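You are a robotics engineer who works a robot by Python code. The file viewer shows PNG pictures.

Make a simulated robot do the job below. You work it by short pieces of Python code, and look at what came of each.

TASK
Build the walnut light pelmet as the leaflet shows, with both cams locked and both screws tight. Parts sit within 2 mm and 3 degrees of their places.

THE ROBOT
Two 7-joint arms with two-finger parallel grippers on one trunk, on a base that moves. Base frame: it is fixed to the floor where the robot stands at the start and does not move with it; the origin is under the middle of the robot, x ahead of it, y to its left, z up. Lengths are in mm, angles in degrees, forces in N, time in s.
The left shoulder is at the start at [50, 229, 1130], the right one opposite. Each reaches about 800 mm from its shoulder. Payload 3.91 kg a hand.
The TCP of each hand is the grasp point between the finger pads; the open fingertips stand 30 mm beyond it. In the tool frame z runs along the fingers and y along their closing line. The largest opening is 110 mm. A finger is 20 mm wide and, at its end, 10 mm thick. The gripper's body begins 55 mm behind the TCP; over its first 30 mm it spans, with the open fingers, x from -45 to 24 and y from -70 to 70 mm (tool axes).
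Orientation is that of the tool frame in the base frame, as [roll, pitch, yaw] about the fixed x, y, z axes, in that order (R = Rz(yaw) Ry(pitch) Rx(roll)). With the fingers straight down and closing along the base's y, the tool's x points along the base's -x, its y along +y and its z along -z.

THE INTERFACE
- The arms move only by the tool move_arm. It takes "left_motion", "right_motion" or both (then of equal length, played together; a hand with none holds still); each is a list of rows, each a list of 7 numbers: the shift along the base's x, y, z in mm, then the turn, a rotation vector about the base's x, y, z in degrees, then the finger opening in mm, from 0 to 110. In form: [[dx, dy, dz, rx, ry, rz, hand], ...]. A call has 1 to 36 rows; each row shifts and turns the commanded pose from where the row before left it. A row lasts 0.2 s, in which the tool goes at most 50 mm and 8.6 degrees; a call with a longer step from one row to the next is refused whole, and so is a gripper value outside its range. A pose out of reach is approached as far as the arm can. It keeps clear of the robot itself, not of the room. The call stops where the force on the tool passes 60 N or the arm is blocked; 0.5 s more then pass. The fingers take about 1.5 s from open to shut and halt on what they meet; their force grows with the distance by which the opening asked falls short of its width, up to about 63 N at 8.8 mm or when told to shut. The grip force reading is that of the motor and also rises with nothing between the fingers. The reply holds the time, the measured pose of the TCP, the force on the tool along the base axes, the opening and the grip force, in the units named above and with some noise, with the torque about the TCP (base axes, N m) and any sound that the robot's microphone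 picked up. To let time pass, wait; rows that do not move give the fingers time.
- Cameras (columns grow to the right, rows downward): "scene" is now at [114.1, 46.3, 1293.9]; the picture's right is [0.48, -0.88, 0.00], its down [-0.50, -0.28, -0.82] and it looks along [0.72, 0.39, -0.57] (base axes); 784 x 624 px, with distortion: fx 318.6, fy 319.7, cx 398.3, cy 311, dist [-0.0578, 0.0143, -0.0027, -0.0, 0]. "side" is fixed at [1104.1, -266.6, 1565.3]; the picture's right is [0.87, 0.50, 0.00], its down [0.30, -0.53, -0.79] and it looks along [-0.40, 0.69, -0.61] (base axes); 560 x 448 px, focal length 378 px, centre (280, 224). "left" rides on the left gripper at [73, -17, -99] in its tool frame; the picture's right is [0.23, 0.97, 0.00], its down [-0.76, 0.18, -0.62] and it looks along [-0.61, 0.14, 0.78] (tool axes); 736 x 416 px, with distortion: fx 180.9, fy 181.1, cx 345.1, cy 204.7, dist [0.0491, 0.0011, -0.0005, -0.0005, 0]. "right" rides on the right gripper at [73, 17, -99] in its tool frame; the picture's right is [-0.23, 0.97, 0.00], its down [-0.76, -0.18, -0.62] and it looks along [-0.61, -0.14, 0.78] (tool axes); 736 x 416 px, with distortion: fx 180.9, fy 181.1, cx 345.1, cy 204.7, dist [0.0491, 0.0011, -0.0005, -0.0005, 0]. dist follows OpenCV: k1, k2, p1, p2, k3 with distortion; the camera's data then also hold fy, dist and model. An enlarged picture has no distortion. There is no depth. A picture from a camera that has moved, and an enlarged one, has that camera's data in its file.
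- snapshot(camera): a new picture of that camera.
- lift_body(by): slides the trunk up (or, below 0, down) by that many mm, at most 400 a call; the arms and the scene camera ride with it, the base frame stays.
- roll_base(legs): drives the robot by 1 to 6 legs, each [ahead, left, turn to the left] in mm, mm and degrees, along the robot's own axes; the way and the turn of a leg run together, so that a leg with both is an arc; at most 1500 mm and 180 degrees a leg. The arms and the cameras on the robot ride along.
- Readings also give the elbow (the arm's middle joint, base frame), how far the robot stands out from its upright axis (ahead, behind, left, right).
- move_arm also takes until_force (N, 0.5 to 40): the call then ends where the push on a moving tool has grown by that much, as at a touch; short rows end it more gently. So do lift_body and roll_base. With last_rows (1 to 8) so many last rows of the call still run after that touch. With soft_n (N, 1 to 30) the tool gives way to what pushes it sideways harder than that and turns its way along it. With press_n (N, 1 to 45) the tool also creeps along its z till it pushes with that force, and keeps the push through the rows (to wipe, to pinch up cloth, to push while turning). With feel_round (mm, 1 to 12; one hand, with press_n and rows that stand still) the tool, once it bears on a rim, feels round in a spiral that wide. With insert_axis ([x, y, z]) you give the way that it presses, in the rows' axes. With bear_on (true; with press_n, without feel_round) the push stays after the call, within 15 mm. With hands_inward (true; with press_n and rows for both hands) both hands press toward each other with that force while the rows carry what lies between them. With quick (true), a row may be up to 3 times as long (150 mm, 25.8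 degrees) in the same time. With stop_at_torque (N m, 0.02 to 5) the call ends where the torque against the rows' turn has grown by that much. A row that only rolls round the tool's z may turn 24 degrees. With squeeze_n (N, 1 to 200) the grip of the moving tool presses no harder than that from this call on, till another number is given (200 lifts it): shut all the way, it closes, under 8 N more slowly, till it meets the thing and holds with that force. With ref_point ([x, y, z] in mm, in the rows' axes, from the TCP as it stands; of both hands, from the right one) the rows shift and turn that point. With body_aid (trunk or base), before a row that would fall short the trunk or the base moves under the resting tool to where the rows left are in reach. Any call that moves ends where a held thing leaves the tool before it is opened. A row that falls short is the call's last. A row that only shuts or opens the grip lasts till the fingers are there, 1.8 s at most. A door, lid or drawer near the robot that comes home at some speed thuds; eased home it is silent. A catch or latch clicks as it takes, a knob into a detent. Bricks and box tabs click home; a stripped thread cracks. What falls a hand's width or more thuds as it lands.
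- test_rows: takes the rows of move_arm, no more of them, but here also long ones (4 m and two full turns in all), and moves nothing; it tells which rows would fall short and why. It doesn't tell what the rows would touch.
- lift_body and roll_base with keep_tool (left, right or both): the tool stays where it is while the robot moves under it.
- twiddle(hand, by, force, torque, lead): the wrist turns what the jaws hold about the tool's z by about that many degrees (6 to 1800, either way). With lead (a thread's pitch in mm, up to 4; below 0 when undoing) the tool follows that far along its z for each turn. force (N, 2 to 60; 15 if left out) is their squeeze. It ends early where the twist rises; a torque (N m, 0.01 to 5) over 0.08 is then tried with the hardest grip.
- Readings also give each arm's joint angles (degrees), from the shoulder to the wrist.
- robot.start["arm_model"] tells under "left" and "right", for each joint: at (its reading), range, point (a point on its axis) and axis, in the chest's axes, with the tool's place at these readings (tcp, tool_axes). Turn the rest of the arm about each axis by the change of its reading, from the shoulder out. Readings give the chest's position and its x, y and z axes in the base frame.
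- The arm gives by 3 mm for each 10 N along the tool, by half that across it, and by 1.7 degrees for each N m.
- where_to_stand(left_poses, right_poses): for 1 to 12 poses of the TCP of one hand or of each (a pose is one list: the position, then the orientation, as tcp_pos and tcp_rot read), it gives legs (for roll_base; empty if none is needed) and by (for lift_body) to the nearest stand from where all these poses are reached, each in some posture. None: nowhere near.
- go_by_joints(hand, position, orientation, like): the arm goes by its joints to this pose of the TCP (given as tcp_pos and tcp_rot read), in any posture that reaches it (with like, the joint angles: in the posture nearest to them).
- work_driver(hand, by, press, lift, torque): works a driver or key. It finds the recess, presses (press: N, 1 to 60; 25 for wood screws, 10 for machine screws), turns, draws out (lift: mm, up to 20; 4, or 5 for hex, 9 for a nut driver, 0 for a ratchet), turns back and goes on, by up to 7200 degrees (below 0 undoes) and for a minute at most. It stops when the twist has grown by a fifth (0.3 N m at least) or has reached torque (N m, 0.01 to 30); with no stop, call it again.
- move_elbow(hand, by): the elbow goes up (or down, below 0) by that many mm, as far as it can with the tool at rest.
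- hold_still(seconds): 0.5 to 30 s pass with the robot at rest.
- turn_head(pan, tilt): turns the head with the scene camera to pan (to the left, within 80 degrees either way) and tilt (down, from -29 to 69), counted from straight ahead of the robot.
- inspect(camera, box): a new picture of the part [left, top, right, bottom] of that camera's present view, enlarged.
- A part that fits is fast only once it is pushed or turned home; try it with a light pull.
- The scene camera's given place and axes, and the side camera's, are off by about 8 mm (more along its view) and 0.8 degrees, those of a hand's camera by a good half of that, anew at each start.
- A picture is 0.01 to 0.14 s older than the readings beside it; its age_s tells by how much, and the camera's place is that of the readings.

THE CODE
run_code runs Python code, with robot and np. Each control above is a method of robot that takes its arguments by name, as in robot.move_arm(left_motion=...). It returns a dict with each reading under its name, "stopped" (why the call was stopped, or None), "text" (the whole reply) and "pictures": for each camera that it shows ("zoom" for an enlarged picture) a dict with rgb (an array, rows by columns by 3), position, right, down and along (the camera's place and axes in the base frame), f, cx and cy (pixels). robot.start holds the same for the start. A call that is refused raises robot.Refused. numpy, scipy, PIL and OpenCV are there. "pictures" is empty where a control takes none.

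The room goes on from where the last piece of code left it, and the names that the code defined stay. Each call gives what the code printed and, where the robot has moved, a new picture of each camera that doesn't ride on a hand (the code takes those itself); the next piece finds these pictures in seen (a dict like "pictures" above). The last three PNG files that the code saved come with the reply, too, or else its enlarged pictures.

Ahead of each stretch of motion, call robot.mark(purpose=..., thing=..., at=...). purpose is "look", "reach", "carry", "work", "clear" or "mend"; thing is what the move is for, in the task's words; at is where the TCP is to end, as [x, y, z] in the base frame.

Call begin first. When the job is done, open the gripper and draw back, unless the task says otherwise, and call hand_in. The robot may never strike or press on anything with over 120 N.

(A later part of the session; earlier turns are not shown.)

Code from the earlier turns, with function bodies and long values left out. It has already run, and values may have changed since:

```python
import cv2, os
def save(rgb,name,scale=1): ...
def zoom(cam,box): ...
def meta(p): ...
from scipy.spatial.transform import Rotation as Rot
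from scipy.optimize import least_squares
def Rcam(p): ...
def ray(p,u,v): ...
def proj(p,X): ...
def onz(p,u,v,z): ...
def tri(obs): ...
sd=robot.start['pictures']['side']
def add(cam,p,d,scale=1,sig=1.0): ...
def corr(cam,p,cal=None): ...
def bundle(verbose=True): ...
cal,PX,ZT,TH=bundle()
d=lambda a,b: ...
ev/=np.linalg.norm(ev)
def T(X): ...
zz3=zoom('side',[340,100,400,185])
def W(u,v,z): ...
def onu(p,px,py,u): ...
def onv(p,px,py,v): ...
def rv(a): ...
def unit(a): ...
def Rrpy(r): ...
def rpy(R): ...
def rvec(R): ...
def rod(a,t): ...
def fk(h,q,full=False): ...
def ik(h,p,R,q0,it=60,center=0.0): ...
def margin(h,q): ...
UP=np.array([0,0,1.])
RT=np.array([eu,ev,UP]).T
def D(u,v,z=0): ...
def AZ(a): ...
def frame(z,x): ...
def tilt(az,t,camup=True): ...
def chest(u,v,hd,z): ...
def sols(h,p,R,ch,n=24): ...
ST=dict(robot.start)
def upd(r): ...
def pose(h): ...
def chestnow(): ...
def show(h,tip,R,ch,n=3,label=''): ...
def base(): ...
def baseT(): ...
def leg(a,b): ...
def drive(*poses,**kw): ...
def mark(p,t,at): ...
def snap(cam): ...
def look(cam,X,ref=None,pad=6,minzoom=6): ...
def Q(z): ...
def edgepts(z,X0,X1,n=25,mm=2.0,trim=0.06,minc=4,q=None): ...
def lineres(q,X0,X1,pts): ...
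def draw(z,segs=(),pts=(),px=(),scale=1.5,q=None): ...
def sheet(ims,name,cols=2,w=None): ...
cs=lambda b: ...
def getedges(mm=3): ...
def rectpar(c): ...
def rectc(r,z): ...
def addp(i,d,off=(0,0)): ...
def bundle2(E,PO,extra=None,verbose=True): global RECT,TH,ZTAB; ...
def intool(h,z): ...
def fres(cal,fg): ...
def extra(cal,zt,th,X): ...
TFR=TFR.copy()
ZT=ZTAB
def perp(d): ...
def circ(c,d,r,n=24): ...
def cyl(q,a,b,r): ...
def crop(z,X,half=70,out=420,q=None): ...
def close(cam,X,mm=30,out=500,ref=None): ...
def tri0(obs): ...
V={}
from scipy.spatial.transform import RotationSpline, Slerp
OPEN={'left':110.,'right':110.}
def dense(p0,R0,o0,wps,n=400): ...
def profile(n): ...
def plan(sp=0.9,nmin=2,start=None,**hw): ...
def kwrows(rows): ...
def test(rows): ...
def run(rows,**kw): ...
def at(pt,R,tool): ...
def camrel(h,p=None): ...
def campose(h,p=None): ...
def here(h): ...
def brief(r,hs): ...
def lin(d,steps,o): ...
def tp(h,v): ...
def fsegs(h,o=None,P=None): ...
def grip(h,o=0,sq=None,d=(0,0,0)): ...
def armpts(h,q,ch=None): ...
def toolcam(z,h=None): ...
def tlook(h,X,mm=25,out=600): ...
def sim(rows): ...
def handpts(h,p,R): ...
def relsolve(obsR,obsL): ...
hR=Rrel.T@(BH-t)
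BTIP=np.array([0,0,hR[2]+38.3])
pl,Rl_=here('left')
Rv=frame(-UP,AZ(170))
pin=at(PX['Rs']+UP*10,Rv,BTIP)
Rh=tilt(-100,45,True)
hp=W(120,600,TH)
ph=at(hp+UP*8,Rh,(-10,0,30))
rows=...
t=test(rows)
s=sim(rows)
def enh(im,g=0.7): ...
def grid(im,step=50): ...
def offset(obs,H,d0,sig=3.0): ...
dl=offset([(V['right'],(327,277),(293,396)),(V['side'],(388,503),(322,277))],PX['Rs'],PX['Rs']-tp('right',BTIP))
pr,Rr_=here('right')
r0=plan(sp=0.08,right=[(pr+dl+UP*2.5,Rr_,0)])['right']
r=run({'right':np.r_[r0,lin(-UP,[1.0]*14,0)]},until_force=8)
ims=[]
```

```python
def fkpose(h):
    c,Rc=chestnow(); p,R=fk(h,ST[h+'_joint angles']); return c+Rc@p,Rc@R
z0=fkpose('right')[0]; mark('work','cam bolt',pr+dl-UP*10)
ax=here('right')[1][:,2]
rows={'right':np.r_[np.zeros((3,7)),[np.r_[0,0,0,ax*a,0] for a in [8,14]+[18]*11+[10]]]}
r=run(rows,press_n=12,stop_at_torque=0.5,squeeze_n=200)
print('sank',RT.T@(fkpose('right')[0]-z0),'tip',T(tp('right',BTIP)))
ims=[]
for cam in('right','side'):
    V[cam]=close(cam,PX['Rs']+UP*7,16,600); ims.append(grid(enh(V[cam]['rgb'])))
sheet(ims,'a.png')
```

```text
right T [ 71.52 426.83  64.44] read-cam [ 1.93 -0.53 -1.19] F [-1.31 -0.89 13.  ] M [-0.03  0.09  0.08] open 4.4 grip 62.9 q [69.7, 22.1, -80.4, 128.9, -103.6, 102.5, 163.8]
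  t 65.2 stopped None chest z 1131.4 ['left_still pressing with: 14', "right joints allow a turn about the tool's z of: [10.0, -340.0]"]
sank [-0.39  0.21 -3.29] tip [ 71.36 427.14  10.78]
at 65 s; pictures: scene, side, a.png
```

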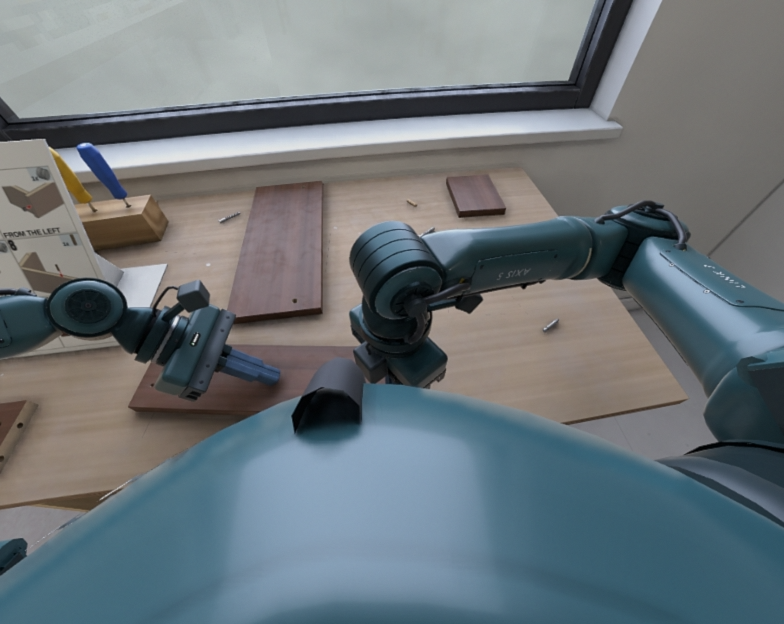

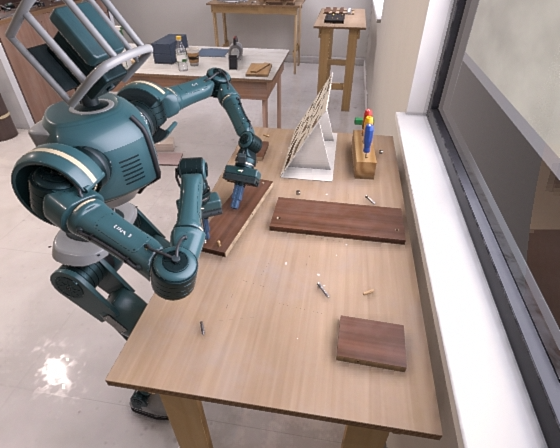

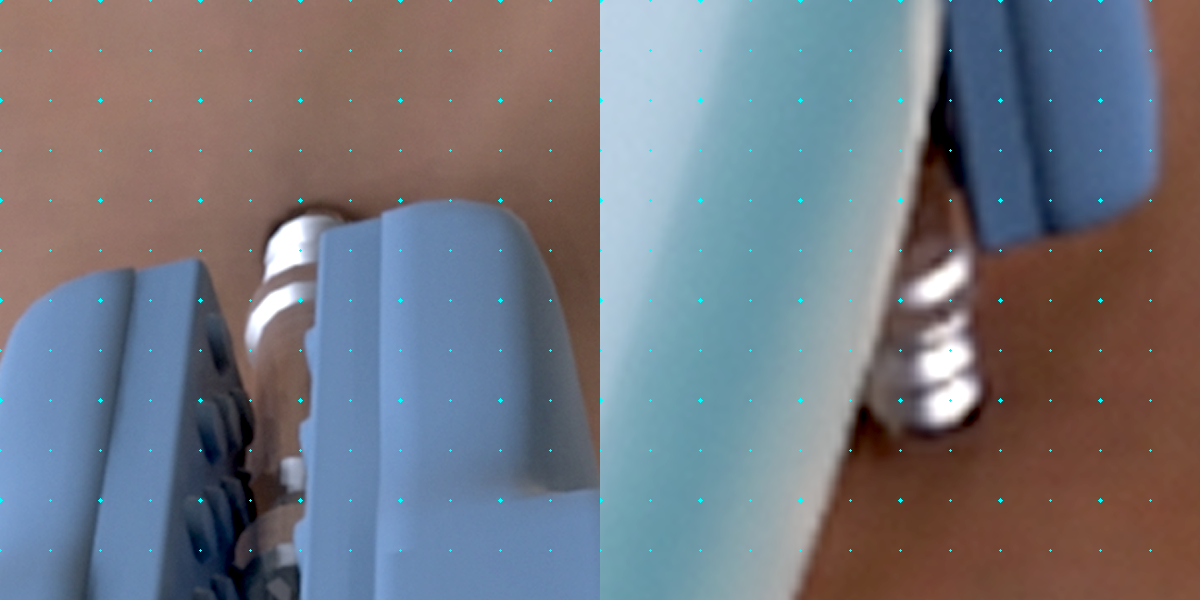

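```python
print(r['text'])
z,q=tlook('right',(0,0,24),20,700); z2=close('side',PX['Rs']+UP*18,26,700)
sheet([draw(dict(z,rgb=enh(z['rgb'])),circ(np.array([0,0,hR[2]]),UP,3.3)+circ(np.array([0,0,hR[2]-3.3]),UP,3.3),scale=1,q=q),enh(z2['rgb'])],'a.png')
```

```text
t: 65.2
left_tcp_pos: [476.8, 522.4, 885.8]
left_tcp_rot: [-179.9, -45.5, -79.1]
left_ft_force: [-1.2, 1.9, 14.4]
left_still pressing with: 14
left_wrist_torque: [-0.17, 0.0, -0.04]
left_opening: 0.0
left_finger_force: 42.8
left_joint angles: [94.9, 67.6, -119.3, 123.7, 123.6, -41.7, 109.3]
left_elbow: [213.9, 805.4, 1131.7]
right_tcp_pos: [502.0, 331.2, 903.8]
right_tcp_rot: [180.0, 0.4, -38.7]
right_ft_force: [-0.9, -1.3, 13.0]
right_wrist_torque: [-0.06, 0.07, 0.08]
right_opening: 4.4
right_finger_force: 62.9
right_joint angles: [69.7, 22.1, -80.4, 128.9, -103.6, 102.5, 163.8]
right_elbow: [658.5, 77.0, 1032.4]
right joints allow a turn about the tool's z of: [10.0, -340.0]
trunk travel left (down, up): [-351.0, 152.0]
robot x, y, heading: [232.1, 263.7, 21.7]
stands out: [398.0, 295.0, 577.0, 388.0]
chest position: [230.4, 262.8, 1131.4]
chest axes: [[0.9301, 0.3674, 0.0015], [-0.3674, 0.9301, 0.0002], [-0.0013, -0.0007, 1.0]]
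head pan, tilt: [-10.0, 52.0]
at 65 s; pictures: a.png
```

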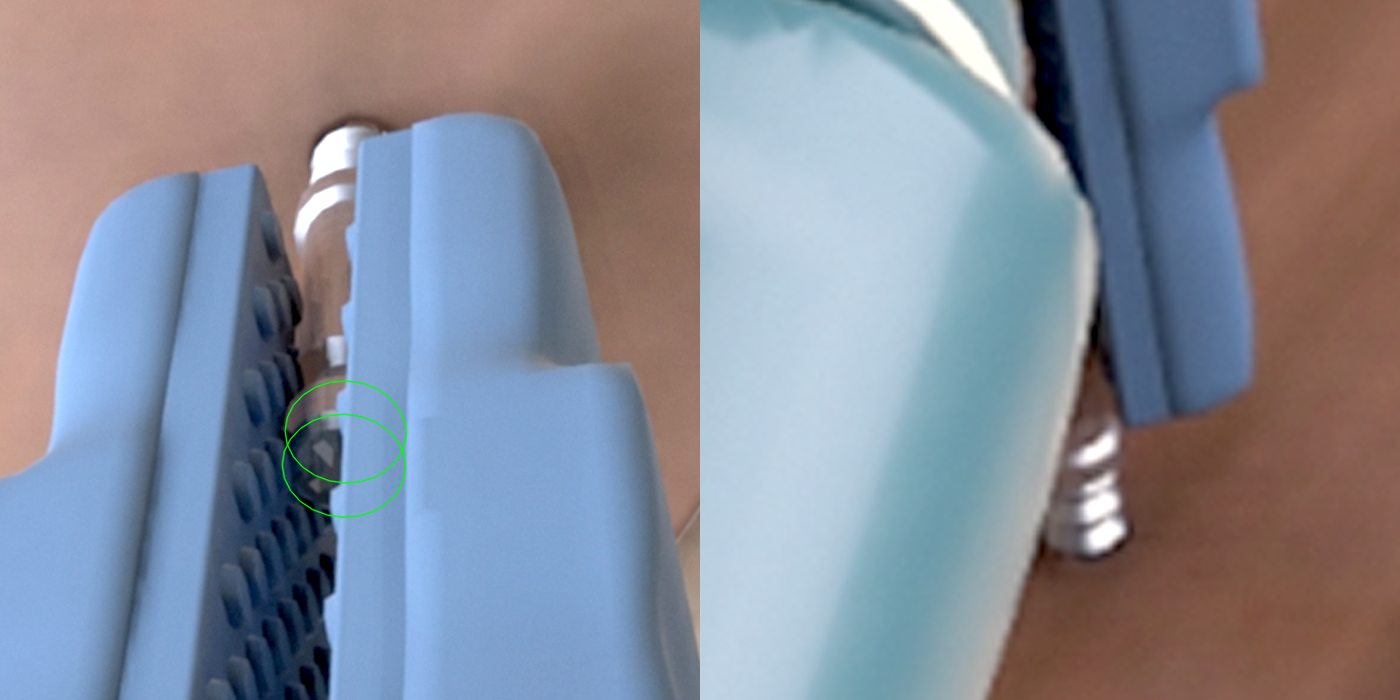

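```python
z0=fkpose('right')[0]
r=run({'right':np.r_[lin(UP,[1.5,1.5,1.2,0.8],0),np.zeros((3,7))]})
print('rose',RT.T@(fkpose('right')[0]-z0))
ims=[]
for cam in('right','side'):
    V[cam]=close(cam,PX['Rs']+UP*7,16,600); ims.append(grid(enh(V[cam]['rgb'])))
sheet(ims,'a.png')
```

```text
right T [ 70.79 425.47  64.77] read-cam [2.74 0.48 0.59] F [ 2.26  0.84 -1.7 ] M [ 0.03 -0.08  0.03] open 4.4 grip 63.3 q [69.8, 22.1, -80.3, 129.1, -103.5, 102.7, 164.2]
  t 66.7 stopped None chest z 1131.4 ['left_mean force: [-2.32, 1.73, 13.81]', 'left_still pressing with: 14', 'right_mean force: [1.9, 0.88, -2.7]', "right joints allow a turn about the tool's z of: [10.0, -340.0]"]
rose [ 0.1  -0.5   0.87]
at 67 s; pictures: scene, side, a.png
```

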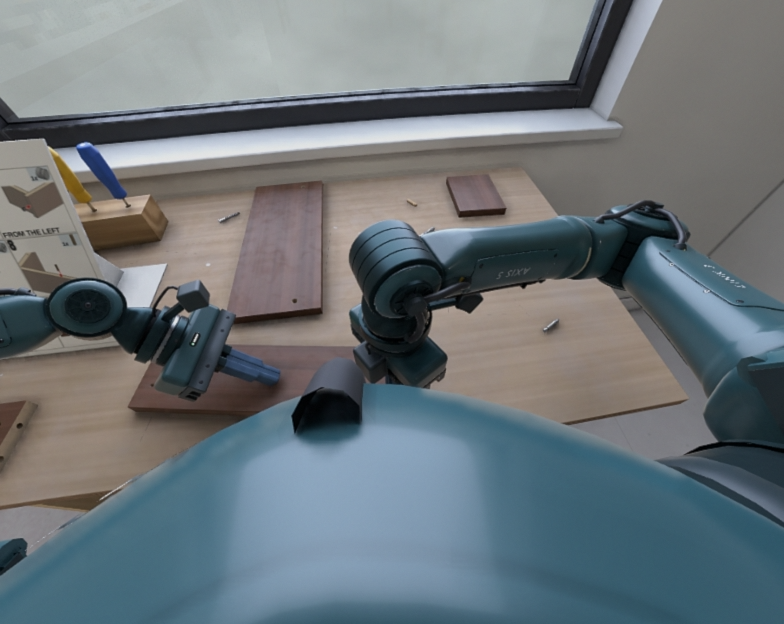

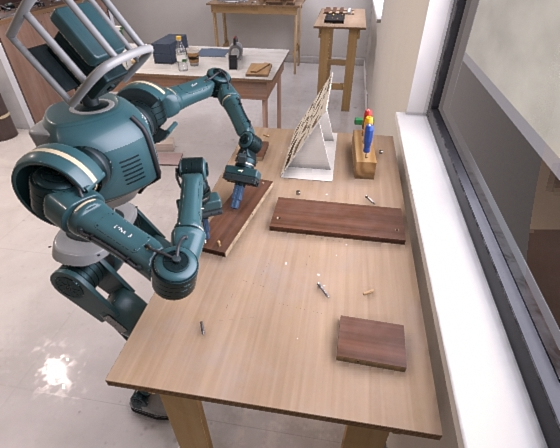

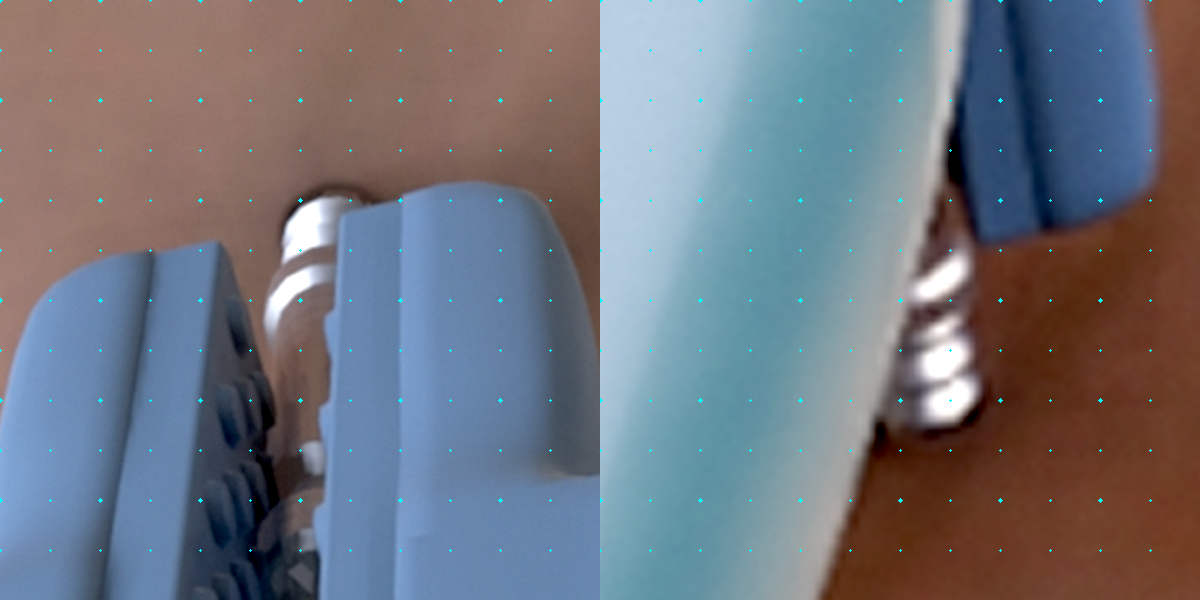

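```python
pr,Rr_=here('right'); pl,Rl_=here('left')
mark('clear','cam bolt',W(130,260,235))
r=run({'right':np.array([[0,0,0,0,0,0,16.]])})
z=close('right',PX['Rs']+UP*14,22,500); ims=[enh(z['rgb'])]
OPEN['left']=0
rows=plan(right=[(pr+UP*50,Rr_,20),(W(110,340,180),frame(-UP,AZ(40)),40),(W(130,260,235),frame(-UP,AZ(135)),50)],left=[(pl+UP*50,Rl_,10),(W(150,640,240),tilt(-45,45,True),32)])
t=test(rows); s=sim(rows)
print([round(float(np.linalg.norm(handpts('left',*a)[:,None]-handpts('right',*b)[None],axis=2).min())) for a,b in zip(s['left'],s['right'])])
if 'every row' in t:
    r=run(rows)
    z=close('side',PX['Rs']+UP*14,26,500); ims.append(enh(z['rgb']))
sheet(ims,'a.png')
```

```text
right T [ 70.85 425.09  64.55] read-cam [2.72 0.42 0.6 ] F [ 0.05  0.41 -0.8 ] M [-0.02  0.02 -0.01] open 16.3 grip 0.1 q [69.8, 22.1, -80.4, 129.1, -103.6, 102.8, 164.2]
  t 67.9 stopped None chest z 1131.4 ['left_mean force: [-1.73, 1.59, 14.35]', 'left_still pressing with: 14', 'right_mean force: [0.47, -0.02, -0.57]', "right joints allow a turn about the tool's z of: [10.0, -340.0]"]
test(31 rows): left hand would fall short: row 23, 24, 25, 26, 27, 28 (row 23: joint 3, 7 at its end (1 is at the shoulder); short by 4.0 mm and 2.0 degrees; another posture of the arm reaches the last pose; with body_aid the robot looks for a place from which the rows are in reach)
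[108, 107, 110, 113, 119, 127, 137, 148, 161, 165, 169, 174, 181, 190, 199, 208, 209, 206, 205, 206, 209, 214, 222, 224, 229, 229, 231, 236, 242, 246, 248]
at 68 s; pictures: scene, side, a.png
```

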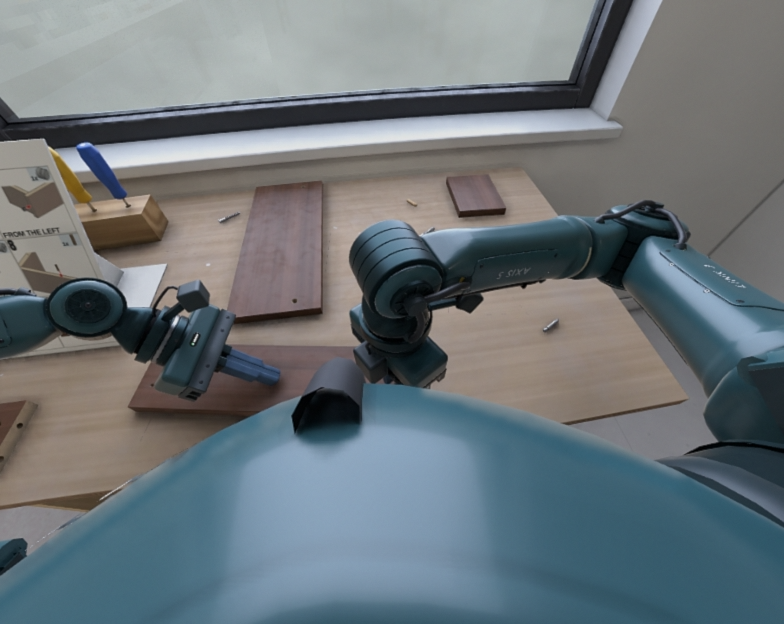

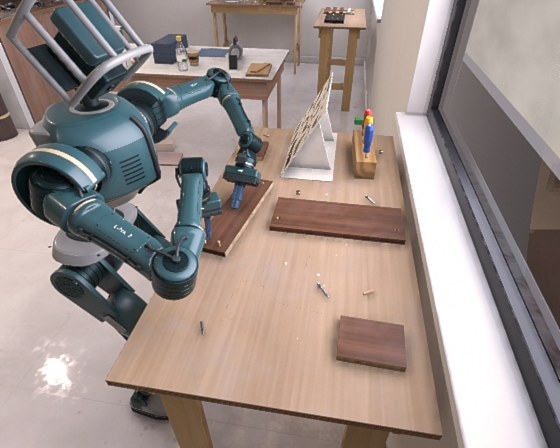

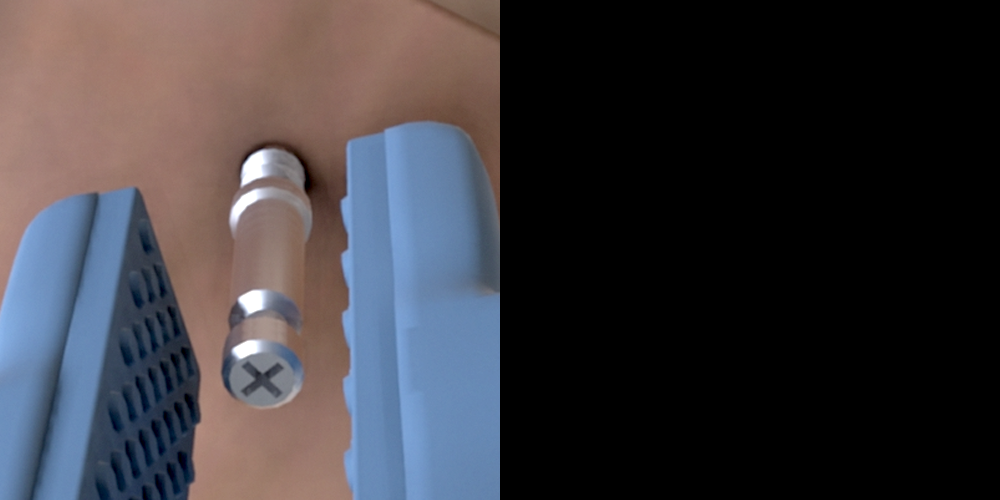

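```python
def show(h,tip,R,ch,label='',n=40,tool=(0,0,30),per=2):
    s=sols(h,tip-R@np.array(tool,float),R,ch,n); print(label,h,len(s),'sols')
    s=[x for x in s if x[1][1]<90]
    for sg in(-1,1):
        for m,q,el in [x for x in s if np.sign(x[1][5])==sg][:per]: print('   m%.0f'%m,np.round(q),'elbow',np.round(T(el)))
ch=chest(150,1510,-45,1260)
show('left',W(598,1100,3),tilt(-90,50,True),ch,'cam2')
show('right',W(525,993,140),frame(-UP,AZ(90)),ch,'driver')
ch=chest(-200,200,0,1130)
show('left',W(560,170,3),tilt(-2.5,55,True),ch,'S2 pick')
show('left',W(94,422,50),tilt(-100,35,False),ch,'S2 place')
show('left',W(72,415,41),tilt(80,50,True),ch,'cam ins up')
show('left',W(72,415,41),tilt(80,50,False),ch,'cam ins down')
```

```text
cam2 left 29 sols
   m35 [  70.   23. -112.   70.   37.   -9. -131.] elbow [ 614. 1516.  314.]
   m26 [  75.   21. -121.   70.   12.   -7.  -99.] elbow [ 614. 1503.  332.]
   m39 [  48.   24.  -73.   70. -125.   26.   -1.] elbow [ 580. 1556.  230.]
   m38 [  43.   22.  -63.   70. -126.   30.   -8.] elbow [ 563. 1560.  210.]
driver right 27 sols
   m26 [ 84.   3. -88.  32.  86. -85.  74.] elbow [ 244. 1096.  386.]
   m26 [ 84.   3. -89.  32.  87. -85.  74.] elbow [ 244. 1096.  387.]
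   m26 [  84.    3.  -89.   32.  -94.   85. -106.] elbow [ 244. 1096.  386.]
   m26 [  88.    3. -104.   32.  -79.   81. -107.] elbow [ 246. 1097.  403.]
S2 pick left 28 sols
   m8 [  75.  -15.  -97.   20.   38.  -36. -115.] elbow [133. 331. 208.]
   m8 [  75.  -15. -101.   20.   41.  -35. -114.] elbow [134. 330. 211.]
   m8 [  74.  -15.  -92.   20. -147.   36.   63.] elbow [132. 331. 205.]
   m8 [  72.  -15.  -84.   20. -153.   37.   61.] elbow [131. 330. 201.]
S2 place left 34 sols
   m15 [  5.  75. -11. 129. 105. -77. -61.] elbow [-123.  728.  208.]
   m15 [  7.  77. -13. 129. 106. -76. -62.] elbow [-122.  730.  216.]
   m15 [ 30.  84. -40. 129. -69.  68. 116.] elbow [-115.  736.  259.]
   m15 [ 28.  84. -38. 129. -69.  68. 116.] elbow [-116.  736.  257.]
cam ins up left 20 sols
   m12 [ 105.   10. -127.  132.   94. -103.   17.] elbow [150. 468. 358.]
   m8 [ 101.   13. -124.  132.   92. -107.   18.] elbow [152. 482. 338.]
   m1 [-13. -22. -34. 132.  90. 114.  59.] elbow [-197.  304.    9.]
   m1 [-13. -22. -34. 132.  90. 114.  59.] elbow [-197.  303.    9.]
cam ins down left 22 sols
   m5 [  99.   14. -122.  132.   91. -110. -162.] elbow [153. 490. 325.]
   m1 [ -13.  -22.  -34.  132.  -90. -114.   59.] elbow [-197.  303.    9.]
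   m9 [ 121.   -4. -138.  132.  -77.   81.   14.] elbow [122. 392. 435.]
   m0 [  95.   17. -119.  132.  -91.  115.   18.] elbow [152. 501. 306.]
at 68 s; pictures: none, as the robot has not moved
```

```python
def roll(R,a): return R@rv([0,0,a])
pr,Rr_=here('right'); pl,Rl_=here('left')
Rc1=tilt(-45,45,True); pc=W(200,610,230)
wl=[(pl+UP*45,Rl_,10)]
for f in(1/3,2/3,1):
    Rz=Slerp([0,1],Rot.from_matrix([Rl_,Rc1]))(f).as_matrix(); wl.append(((pl+UP*70)*(1-f)+pc*f,roll(Rz,360*f),32))
wr=[(pr+UP*50,Rr_,20),(W(110,340,180),frame(-UP,AZ(40)),40),(W(150,260,235),frame(-UP,AZ(135)),50)]
rows=plan(sp=1.04,right=wr,left=wl); t=test(rows); s=sim(rows)
print([round(float(np.linalg.norm(handpts('left',*a)[:,None]-handpts('right',*b)[None],axis=2).min())) for a,b in zip(s['left'],s['right'])])
print([round(float(handpts('left',*a)[:,2].min()-ZT)) for a in s['left']])
```

```text
test(43 rows): every row is in reach
[109, 111, 105, 103, 104, 107, 113, 122, 133, 137, 141, 147, 154, 155, 153, 152, 153, 156, 161, 167, 175, 183, 194, 203, 199, 191, 184, 179, 175, 172, 172, 173, 177, 179, 183, 190, 193, 195, 200, 206, 214, 219, 221]
[27, 55, 66, 70, 73, 77, 81, 86, 91, 96, 101, 106, 110, 113, 117, 120, 124, 128, 132, 137, 141, 144, 146, 148, 150, 152, 154, 157, 160, 163, 167, 170, 172, 174, 177, 180, 183, 187, 191, 195, 199, 201, 202]
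at 68 s; pictures: scene, side
```

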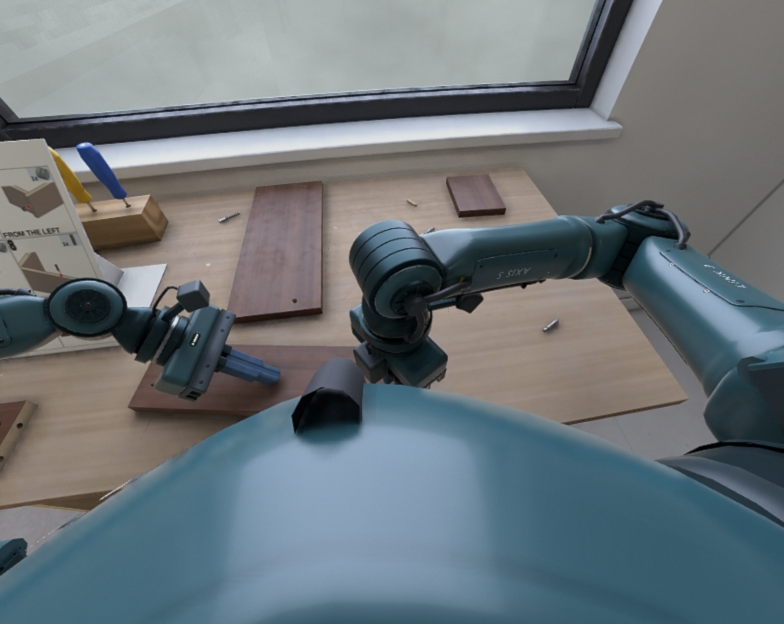

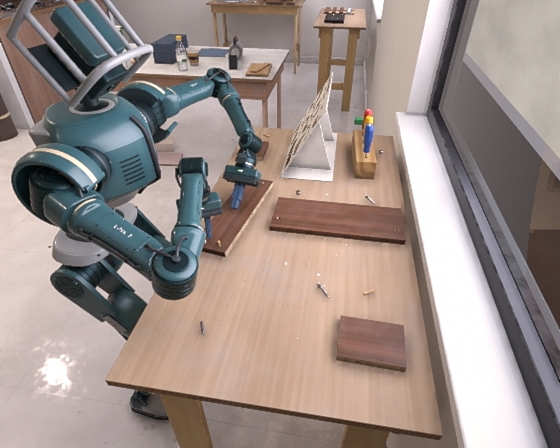

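```python
rows=plan(sp=1.28,right=wr,left=wl); print(len(rows['left']))
r=run(rows,quick=True)
print('elbows',T(r['left_elbow']),T(r['right_elbow']),r['stands out'])
mark('reach','screwdriver',W(525,993,260))
r=upd(robot.lift_body(by=125)); brief(r,['left','right']); print(r['stands out'])
for h in('left','right'): print(h,{k:np.round(v).tolist() for k,v in armpts(h,ST[h+'_joint angles']).items()})
```

```text
35
  right T [153.61 259.36 234.35] read-cam [-1.99  1.34  0.4 ] F [-0.8   0.42 -0.2 ] M [-0.01  0.01  0.03] open 49.6 grip 0.2 q [103.1, 54.3, -77.8, 121.6, -70.9, 104.8, -63.7]
  left T [199.56 609.12 224.48] read-cam [-2.66 -1.35 -1.23] F [-0.19  0.61  0.1 ] M [ 0.01  0.01 -0.03] open 31.5 grip 0.1 q [106.5, 68.0, -92.1, 135.5, 84.7, -54.0, -151.9]
  t 75.8 stopped None chest z 1133.0 ["left joints allow a turn about the tool's z of: [20.0, -320.0]", "right joints allow a turn about the tool's z of: [240.0, -110.0]"]
elbows [-25.81 972.28 327.55] [ 39.45  -4.91 340.55] [440.0, 295.0, 567.0, 532.0]
  left T [201.04 609.47 347.16] read-cam [-2.51 -2.76  0.09] F [-0.09  0.04 -0.4 ] M [-0.01  0.   -0.01] open 31.5 grip 0.1 q [107.4, 68.0, -93.0, 135.5, 84.9, -53.8, -151.9]
  right T [153.55 259.3  359.19] read-cam [-0.4   0.92  0.17] F [0.13 0.06 0.4 ] M [-0.01 -0.05  0.  ] open 49.6 grip 0.0 q [103.1, 54.2, -77.8, 121.5, -70.9, 104.8, -63.6]
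  t 77.8 stopped None chest z 1257.3 []
[440.0, 295.0, 567.0, 532.0]
left {'elbow': [-27.0, 972.0, 456.0], 'wrist': [105.0, 703.0, 484.0], 'tip': [214.0, 593.0, 327.0], 'cam': [185.0, 623.0, 483.0]}
right {'elbow': [42.0, -6.0, 465.0], 'wrist': [153.0, 261.0, 550.0], 'tip': [153.0, 262.0, 330.0], 'cam': [97.0, 318.0, 470.0]}
at 78 s; pictures: scene, side
```

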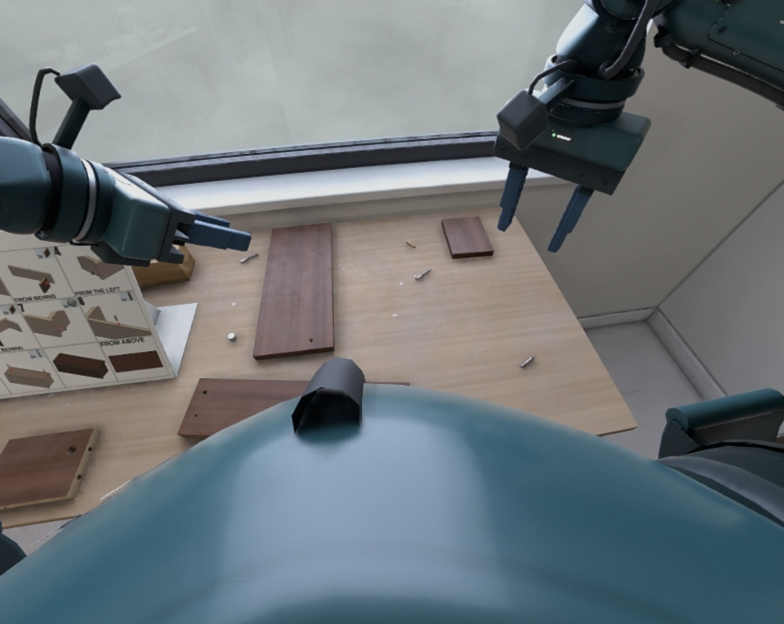

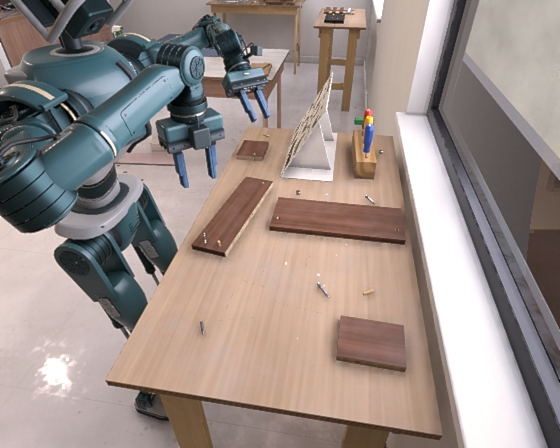

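```python
r=drive((-240,1310,0),(-130,1545,-15),(150,1530,-30)); print(r['stands out'])
for h in('left','right'): print(h,{k:np.round(v).tolist() for k,v in armpts(h,ST[h+'_joint angles']).items()})
z=look('scene',[W(480,880,0),W(620,1180,0),W(480,880,220),W(620,1180,220),W(480,1180,0),W(620,880,0)]); save(z['rgb'],'a.png',1.4); ZR=z
```

```text
drive [[-34. 849.  -1.]
 [ 79. 248. -15.]
 [265.  94. -15.]] -> [ 151.57 1537.57  -30.27] None
[440.0, 295.0, 568.0, 532.0]
left {'elbow': [564.0, 1884.0, 455.0], 'wrist': [540.0, 1585.0, 483.0], 'tip': [577.0, 1435.0, 326.0], 'cam': [568.0, 1475.0, 482.0]}
right {'elbow': [124.0, 1008.0, 465.0], 'wrist': [356.0, 1180.0, 550.0], 'tip': [356.0, 1181.0, 330.0], 'cam': [336.0, 1258.0, 470.0]}
at 90 s; pictures: scene, side, a.png
```

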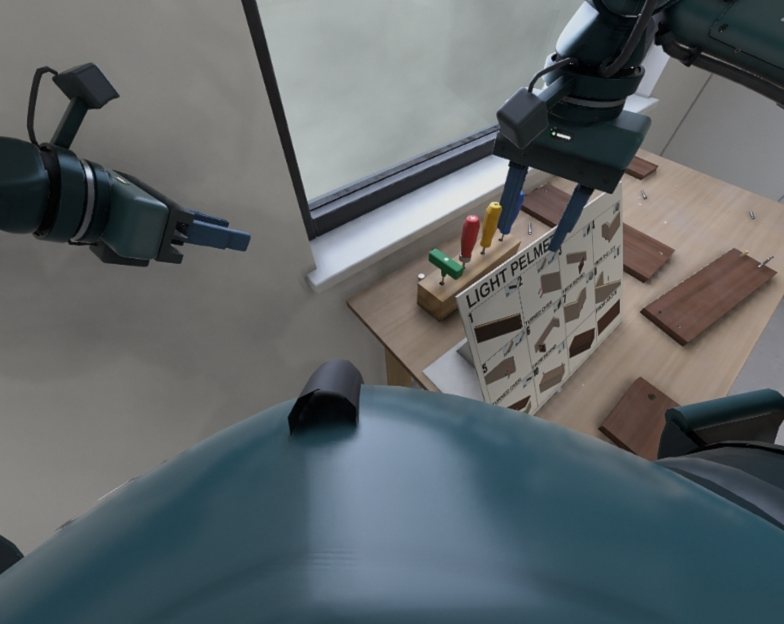

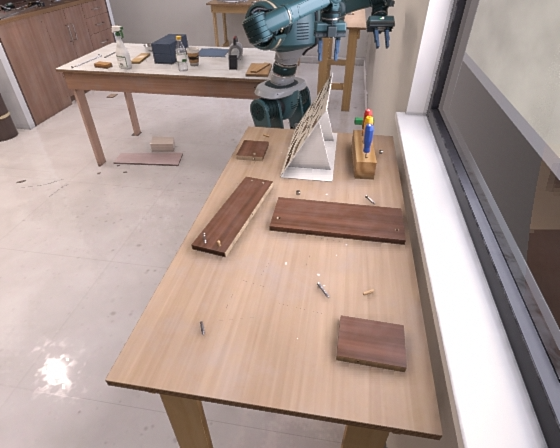

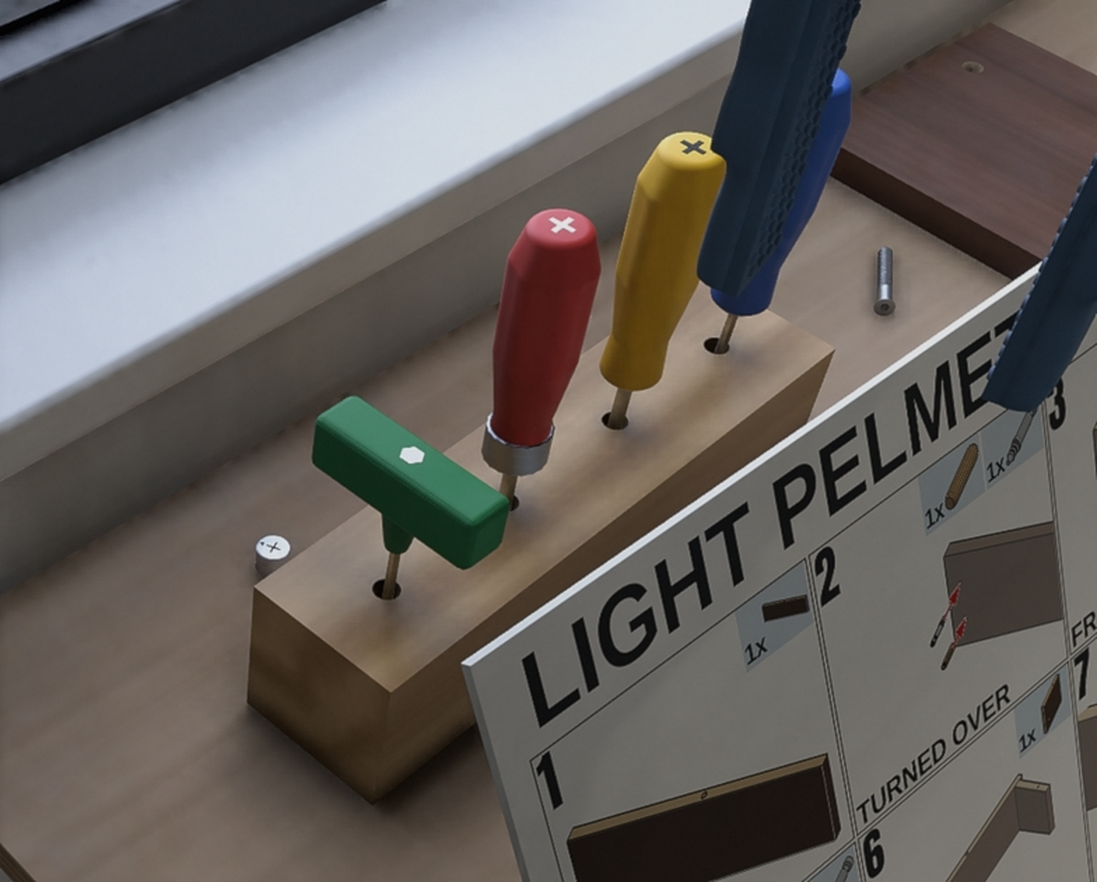

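```python
zz3['cam']='side'
RK={}
for k,(a,b) in {'ytop':((693,147),(416,135)),'rtop':((563,225),(411,79)),'bhole':((716,345),(388,455)),'cam2':((273,547),(506,402)),'rackFLtop':((390,692),(288,238)),'rackFRtop':((833,351),(316,488))}.items():
    X,e=tri0([(ZR,a[0]/1.4,a[1]/1.4),(zz3,b[0]/1.5,b[1]/1.5)]); RK[k]=X; print(k,T(X),e)
q=Q(ZR); hr=RK['bhole'][2]
for k,uv in {'yhole':(614,421),'ghole':(386,590),'rackBLtop':(254,588)}.items(): RK[k]=onz(q,uv[0]/1.4,uv[1]/1.4,hr); print(k,T(RK[k]))
g=T(RK['ghole']); print('green top',T(onv(q,412/1.4,455/1.4,g[1])),'end',T(onv(q,335/1.4,408/1.4,g[1])),T(onv(q,490/1.4,515/1.4,g[1])),'bottom',T(onv(q,315/1.4,463/1.4,g[1]+10)))
print('cam2 on z',T(onz(q,273/1.4,547/1.4,ZT+13)),'arrow',T(onz(q,262/1.4,544/1.4,ZT+13)))
print('leaf top',T(onv(q,466/1.4,662/1.4,1268)))
s0=corr('scene',snap('scene'))
print('table corner',T(onz(s0,346,301,ZT)))
X,e=tri([(s0,311,285),(corr('side',sd),397,113)]); print('sill end',T(X),e)
ims=[close('scene',RK['cam2'],16,500)['rgb'],close('scene',RK['ytop'],28,500)['rgb'],close('side',RK['ytop'],28,500)['rgb']]
sheet(ims,'a.png',3)
```

```text
ytop [526.19 983.88 195.71] [0.91, 0.91]
rtop [ 525.57 1051.57  195.85] [0.65, 0.65]
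bhole [529.89 918.01  69.37] [1.27, 1.27]
cam2 [ 601.96 1100.13   11.05] [1.44, 1.44]
rackFLtop [ 483.3  1154.86   68.83] [1.07, 1.07]
rackFRtop [496.83 882.26  68.49] [0.91, 0.91]
yhole [527.61 986.06  69.37]
ghole [ 520.5  1121.74   69.37]
rackBLtop [ 553.   1159.03   69.37]
green top [ 517.94 1121.74  140.04] end [ 555.82 1121.74  135.25] [ 481.14 1121.74  139.56] bottom [ 553.55 1131.74  116.38]
cam2 on z [ 602.36 1101.16   13.  ] arrow [ 606.68 1103.58   13.  ]
leaf top [ 375.07 1268.    272.35]
table corner [ 663.2  1277.05    0.  ]
sill end [ 674.32 1338.26   84.16] [3.55, 3.55]
at 90 s; pictures: a.png
```

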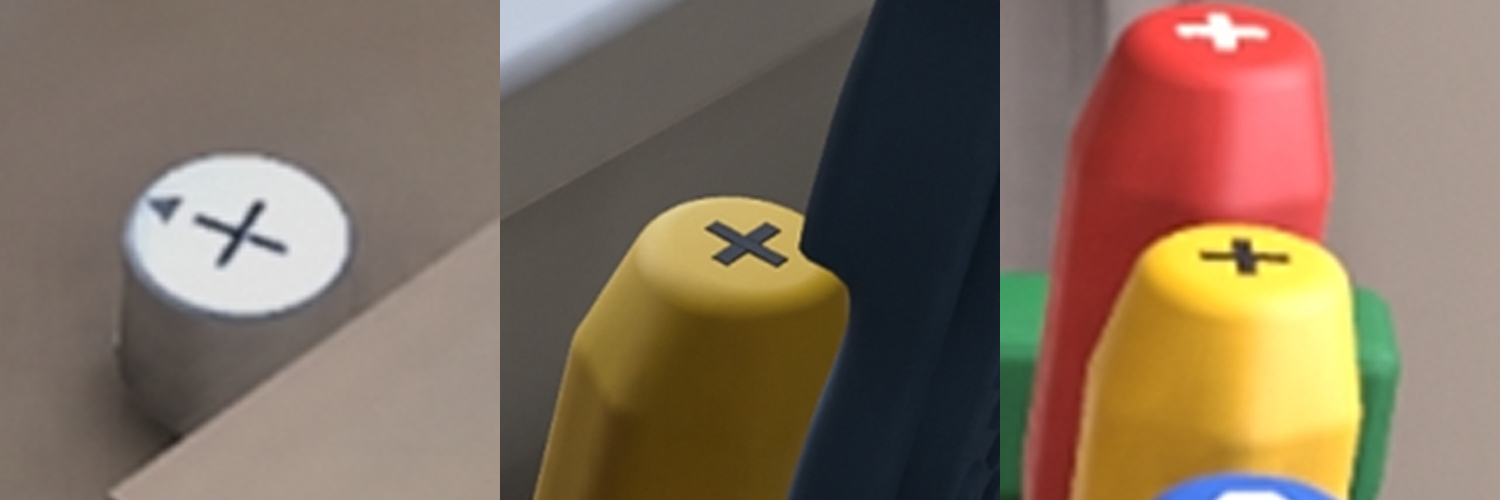

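```python
def box(h,xs,ys,zs,P=None):
    p,R=P or here(h); c=lambda i,j,k:p+R@np.array([xs[i],ys[j],zs[k]],float); s=[]
    for i in(0,1):
        for j in(0,1): s+=[(c(i,j,0),c(i,j,1)),(c(i,0,j),c(i,1,j)),(c(0,i,j),c(1,i,j))]
    return s
ims=[]
for h in('right','left'):
    z=close('scene',tp(h,(10,0,-70)),115,750); ims.append(draw(dict(z,rgb=enh(z['rgb'])),box(h,(-45,24),(-55,55),(-55,-85))+fsegs(h),scale=1))
sheet(ims,'a.png')
z=look('scene',[W(660,1340,0),W(700,1340,120),W(670,1050,0),W(780,1050,120),W(560,1280,0)]); 
sg=[(W(674,1338,84),W(674,900,84)),(W(674,1338,84),W(674,1338,54)),(W(674,1338,54),W(674,900,54)),(W(661,1277,0),W(661,900,0))]
save(draw(z,sg,scale=1.3),'b.png'); ZS=z
z=zoom('side',[385,100,478,175]); z['cam']='side'; save(draw(z,sg,scale=1.6),'c.png'); ZS2=z
```

```text
at 90 s; pictures: a.png, b.png, c.png
```

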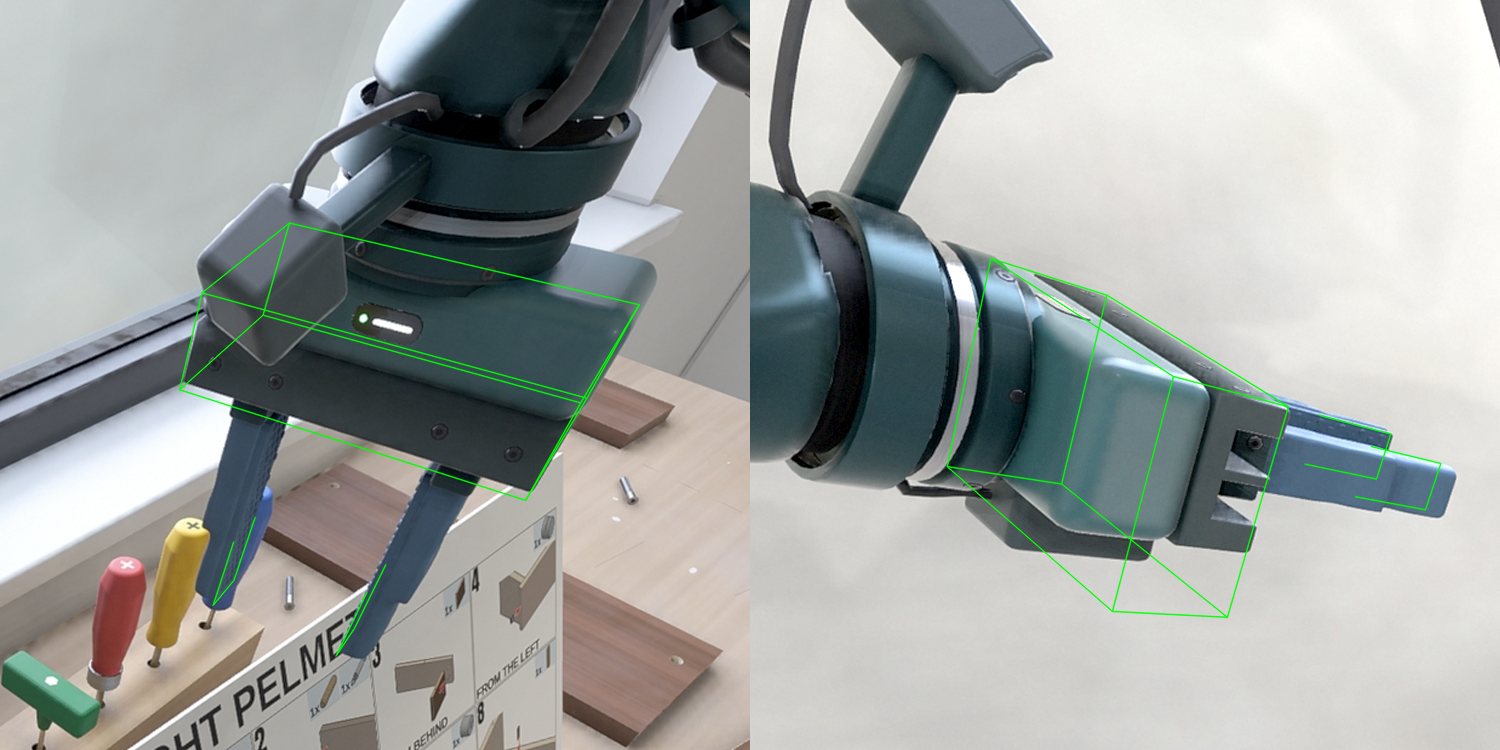

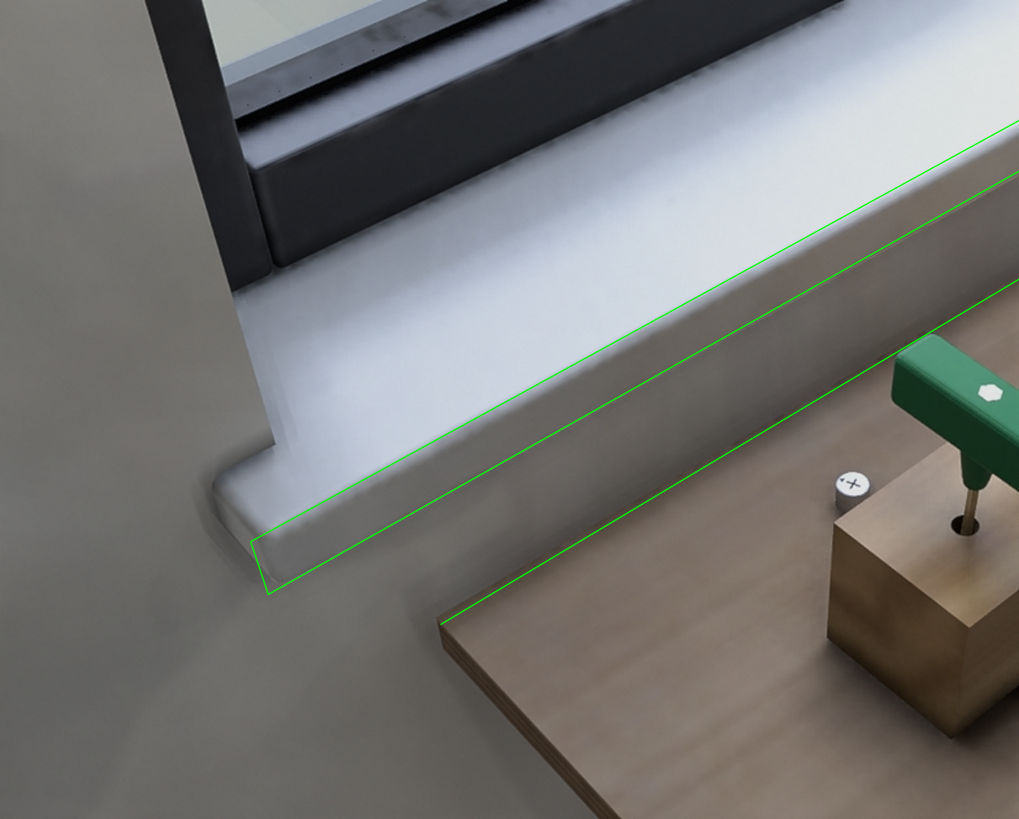

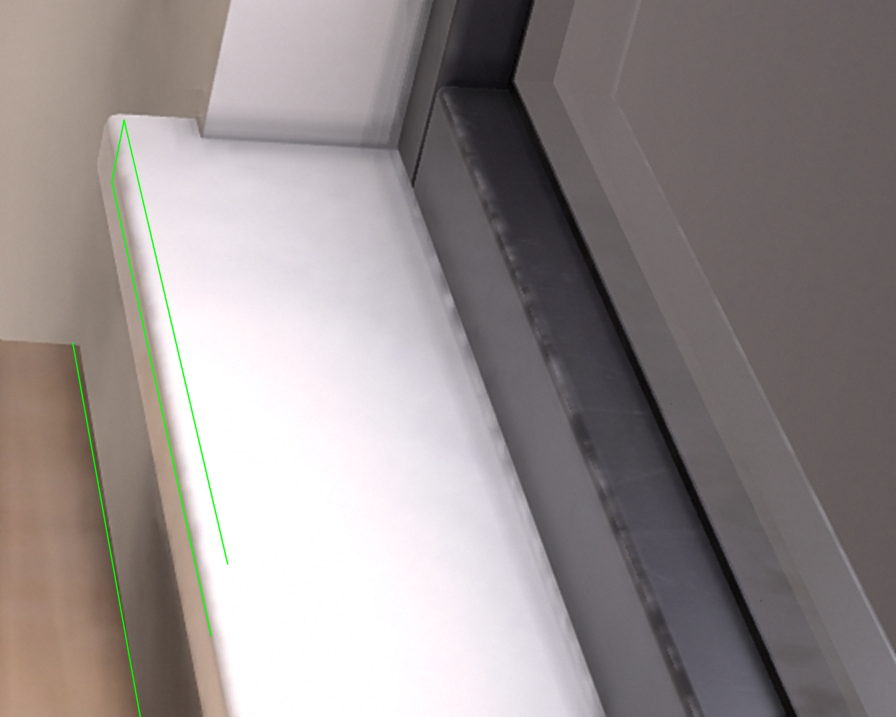

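```python
def bpts(xs,ys,zs,st=8):
    g=[np.linspace(a,b,max(2,int(abs(b-a)/st)+1)) for a,b in(xs,ys,zs)]; P=np.array(np.meshgrid(*g)).reshape(3,-1).T
    m=np.zeros(len(P),bool)
    for k,(a,b) in enumerate((xs,ys,zs)): m|=np.isclose(P[:,k],a)|np.isclose(P[:,k],b)
    return P[m]
def handcloud(h,o=30,fingers=False):
    s=-1 if h=='left' else 1; w=max(55,o/2+15)
    P=[bpts((-24,24),(-w,w),(-70,-55)),bpts((-24,24),(-55,55),(-105,-70)),bpts((-45,-24),(-28,28),(-105,-58)),bpts((60,102),(17*s-19,17*s+19),(-132,-88)),bpts((-38,38),(-38,38),(-230,-105),12)]
    if fingers: P+=[bpts((-10,10),(sg*o/2,sg*(o/2+10)),(8,30),5) for sg in(-1,1)]+[bpts((-12,12),(sg*o/2,sg*(o/2+15)),(-55,8),6) for sg in(-1,1)]
    return np.vstack(P)
def TT(P): return (P-TFR)@RT
def bdist(P,lo,hi):
    d=np.maximum(np.array(lo)-P,P-np.array(hi)); return (np.linalg.norm(np.maximum(d,0),axis=1)+np.minimum(d.max(1),0)).min()
OB={'rack':((483,882,0),(556,1160,70)),'T':((478,1110,114),(558,1133,141)),'red':((510,1036,70),(542,1067,197)),'sill':((664,0,62),(800,1340,94)),'wall':((710,1305,-500),(900,3000,900)),'wall2':((710,0,-500),(900,3000,94)),'table':((0,0,-30),(662,1278,0)),'frame':((790,0,0),(900,3000,900))}
hc=handcloud('left'); res=[]
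for up in(True,False):
  for az in range(-180,180,5):
    for t in range(0,70,4):
        R=tilt(az,t,up); p=at(W(602,1100.5,4),R,(-10 if up else 10,0,30) if t>10 else (0,0,30)); P=TT(p+hc@R.T)
        d={k:bdist(P,*v) for k,v in OB.items()}; k=min(d,key=d.get); wr=p-R[:,2]*190
        res.append((d[k],az,t,up,k,np.linalg.norm(wr-(chestnow()[0]+chestnow()[1]@[50,229,0]))))
res.sort(reverse=True)
for x in res[:10]: print(np.round(x[0],1),x[1:5],round(x[5]))
print('in reach from here')
for x in [x for x in res if x[5]<600][:6]: print(np.round(x[0],1),x[1:5],round(x[5]))
```

```text
12.7 (175, 8, False, 'sill') 715
12.7 (170, 8, False, 'sill') 717
12.7 (165, 8, False, 'sill') 719
12.7 (-180, 8, False, 'sill') 713
12.0 (-175, 8, False, 'T') 711
9.9 (-170, 8, False, 'T') 708
9.6 (160, 8, False, 'sill') 721
8.1 (-165, 8, False, 'T') 706
7.8 (170, 4, False, 'T') 708
7.7 (165, 4, False, 'T') 709
in reach from here
4.5 (-90, 68, True, 'table') 593
2.7 (-90, 64, True, 'rack') 591
1.5 (-85, 68, True, 'rack') 585
1.1 (-90, 60, True, 'rack') 590
0.9 (-90, 56, True, 'rack') 590
0.5 (-90, 52, True, 'rack') 591
at 90 s; pictures: none, as the robot has not moved
```

```python
Rd=frame(-UP,AZ(3)); yt=RK['ytop']; pre=yt+UP*52
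pr,Rr_=here('right')
rows=plan(right=[(pre+UP*70+D(-30,30),Rd,48),(pre,Rd,48)]); t=test(rows)
t2=test(plan(right=[(pre+UP*70+D(-30,30),Rd,48),(pre,Rd,48),(yt-UP*26,Rd,48),(yt+UP*70,Rd,48)]))
if 'every row' in t and 'every row' in t2:
    mark('reach','screwdriver',yt-UP*26); r=run(rows); print(T(r['right_elbow']))
    ims=[]
    for cam in('right','scene','side'):
        z=close(cam,yt+UP*5,50,600); V[cam]=z; ims.append(draw(z,circ(yt,UP,10)+circ(yt-UP*19,UP,15.3)+fsegs('right'),scale=1))
    sheet(ims,'a.png',3)
```

```text
test(19 rows): every row is in reach
test(22 rows): every row is in reach
  right T [524.35 983.78 248.98] read-cam [ 0.73 -0.36  2.17] F [0.33 0.3  0.  ] M [-0.01 -0.01  0.  ] open 48.1 grip 0.0 q [92.6, 34.4, -90.1, 57.6, -88.9, 92.2, -10.1]
  t 94.0 stopped None chest z 1256.3 ["right joints allow a turn about the tool's z of: [180.0, -160.0]"]
[ 231.   1041.74  428.05]
at 94 s; pictures: scene, side, a.png
```

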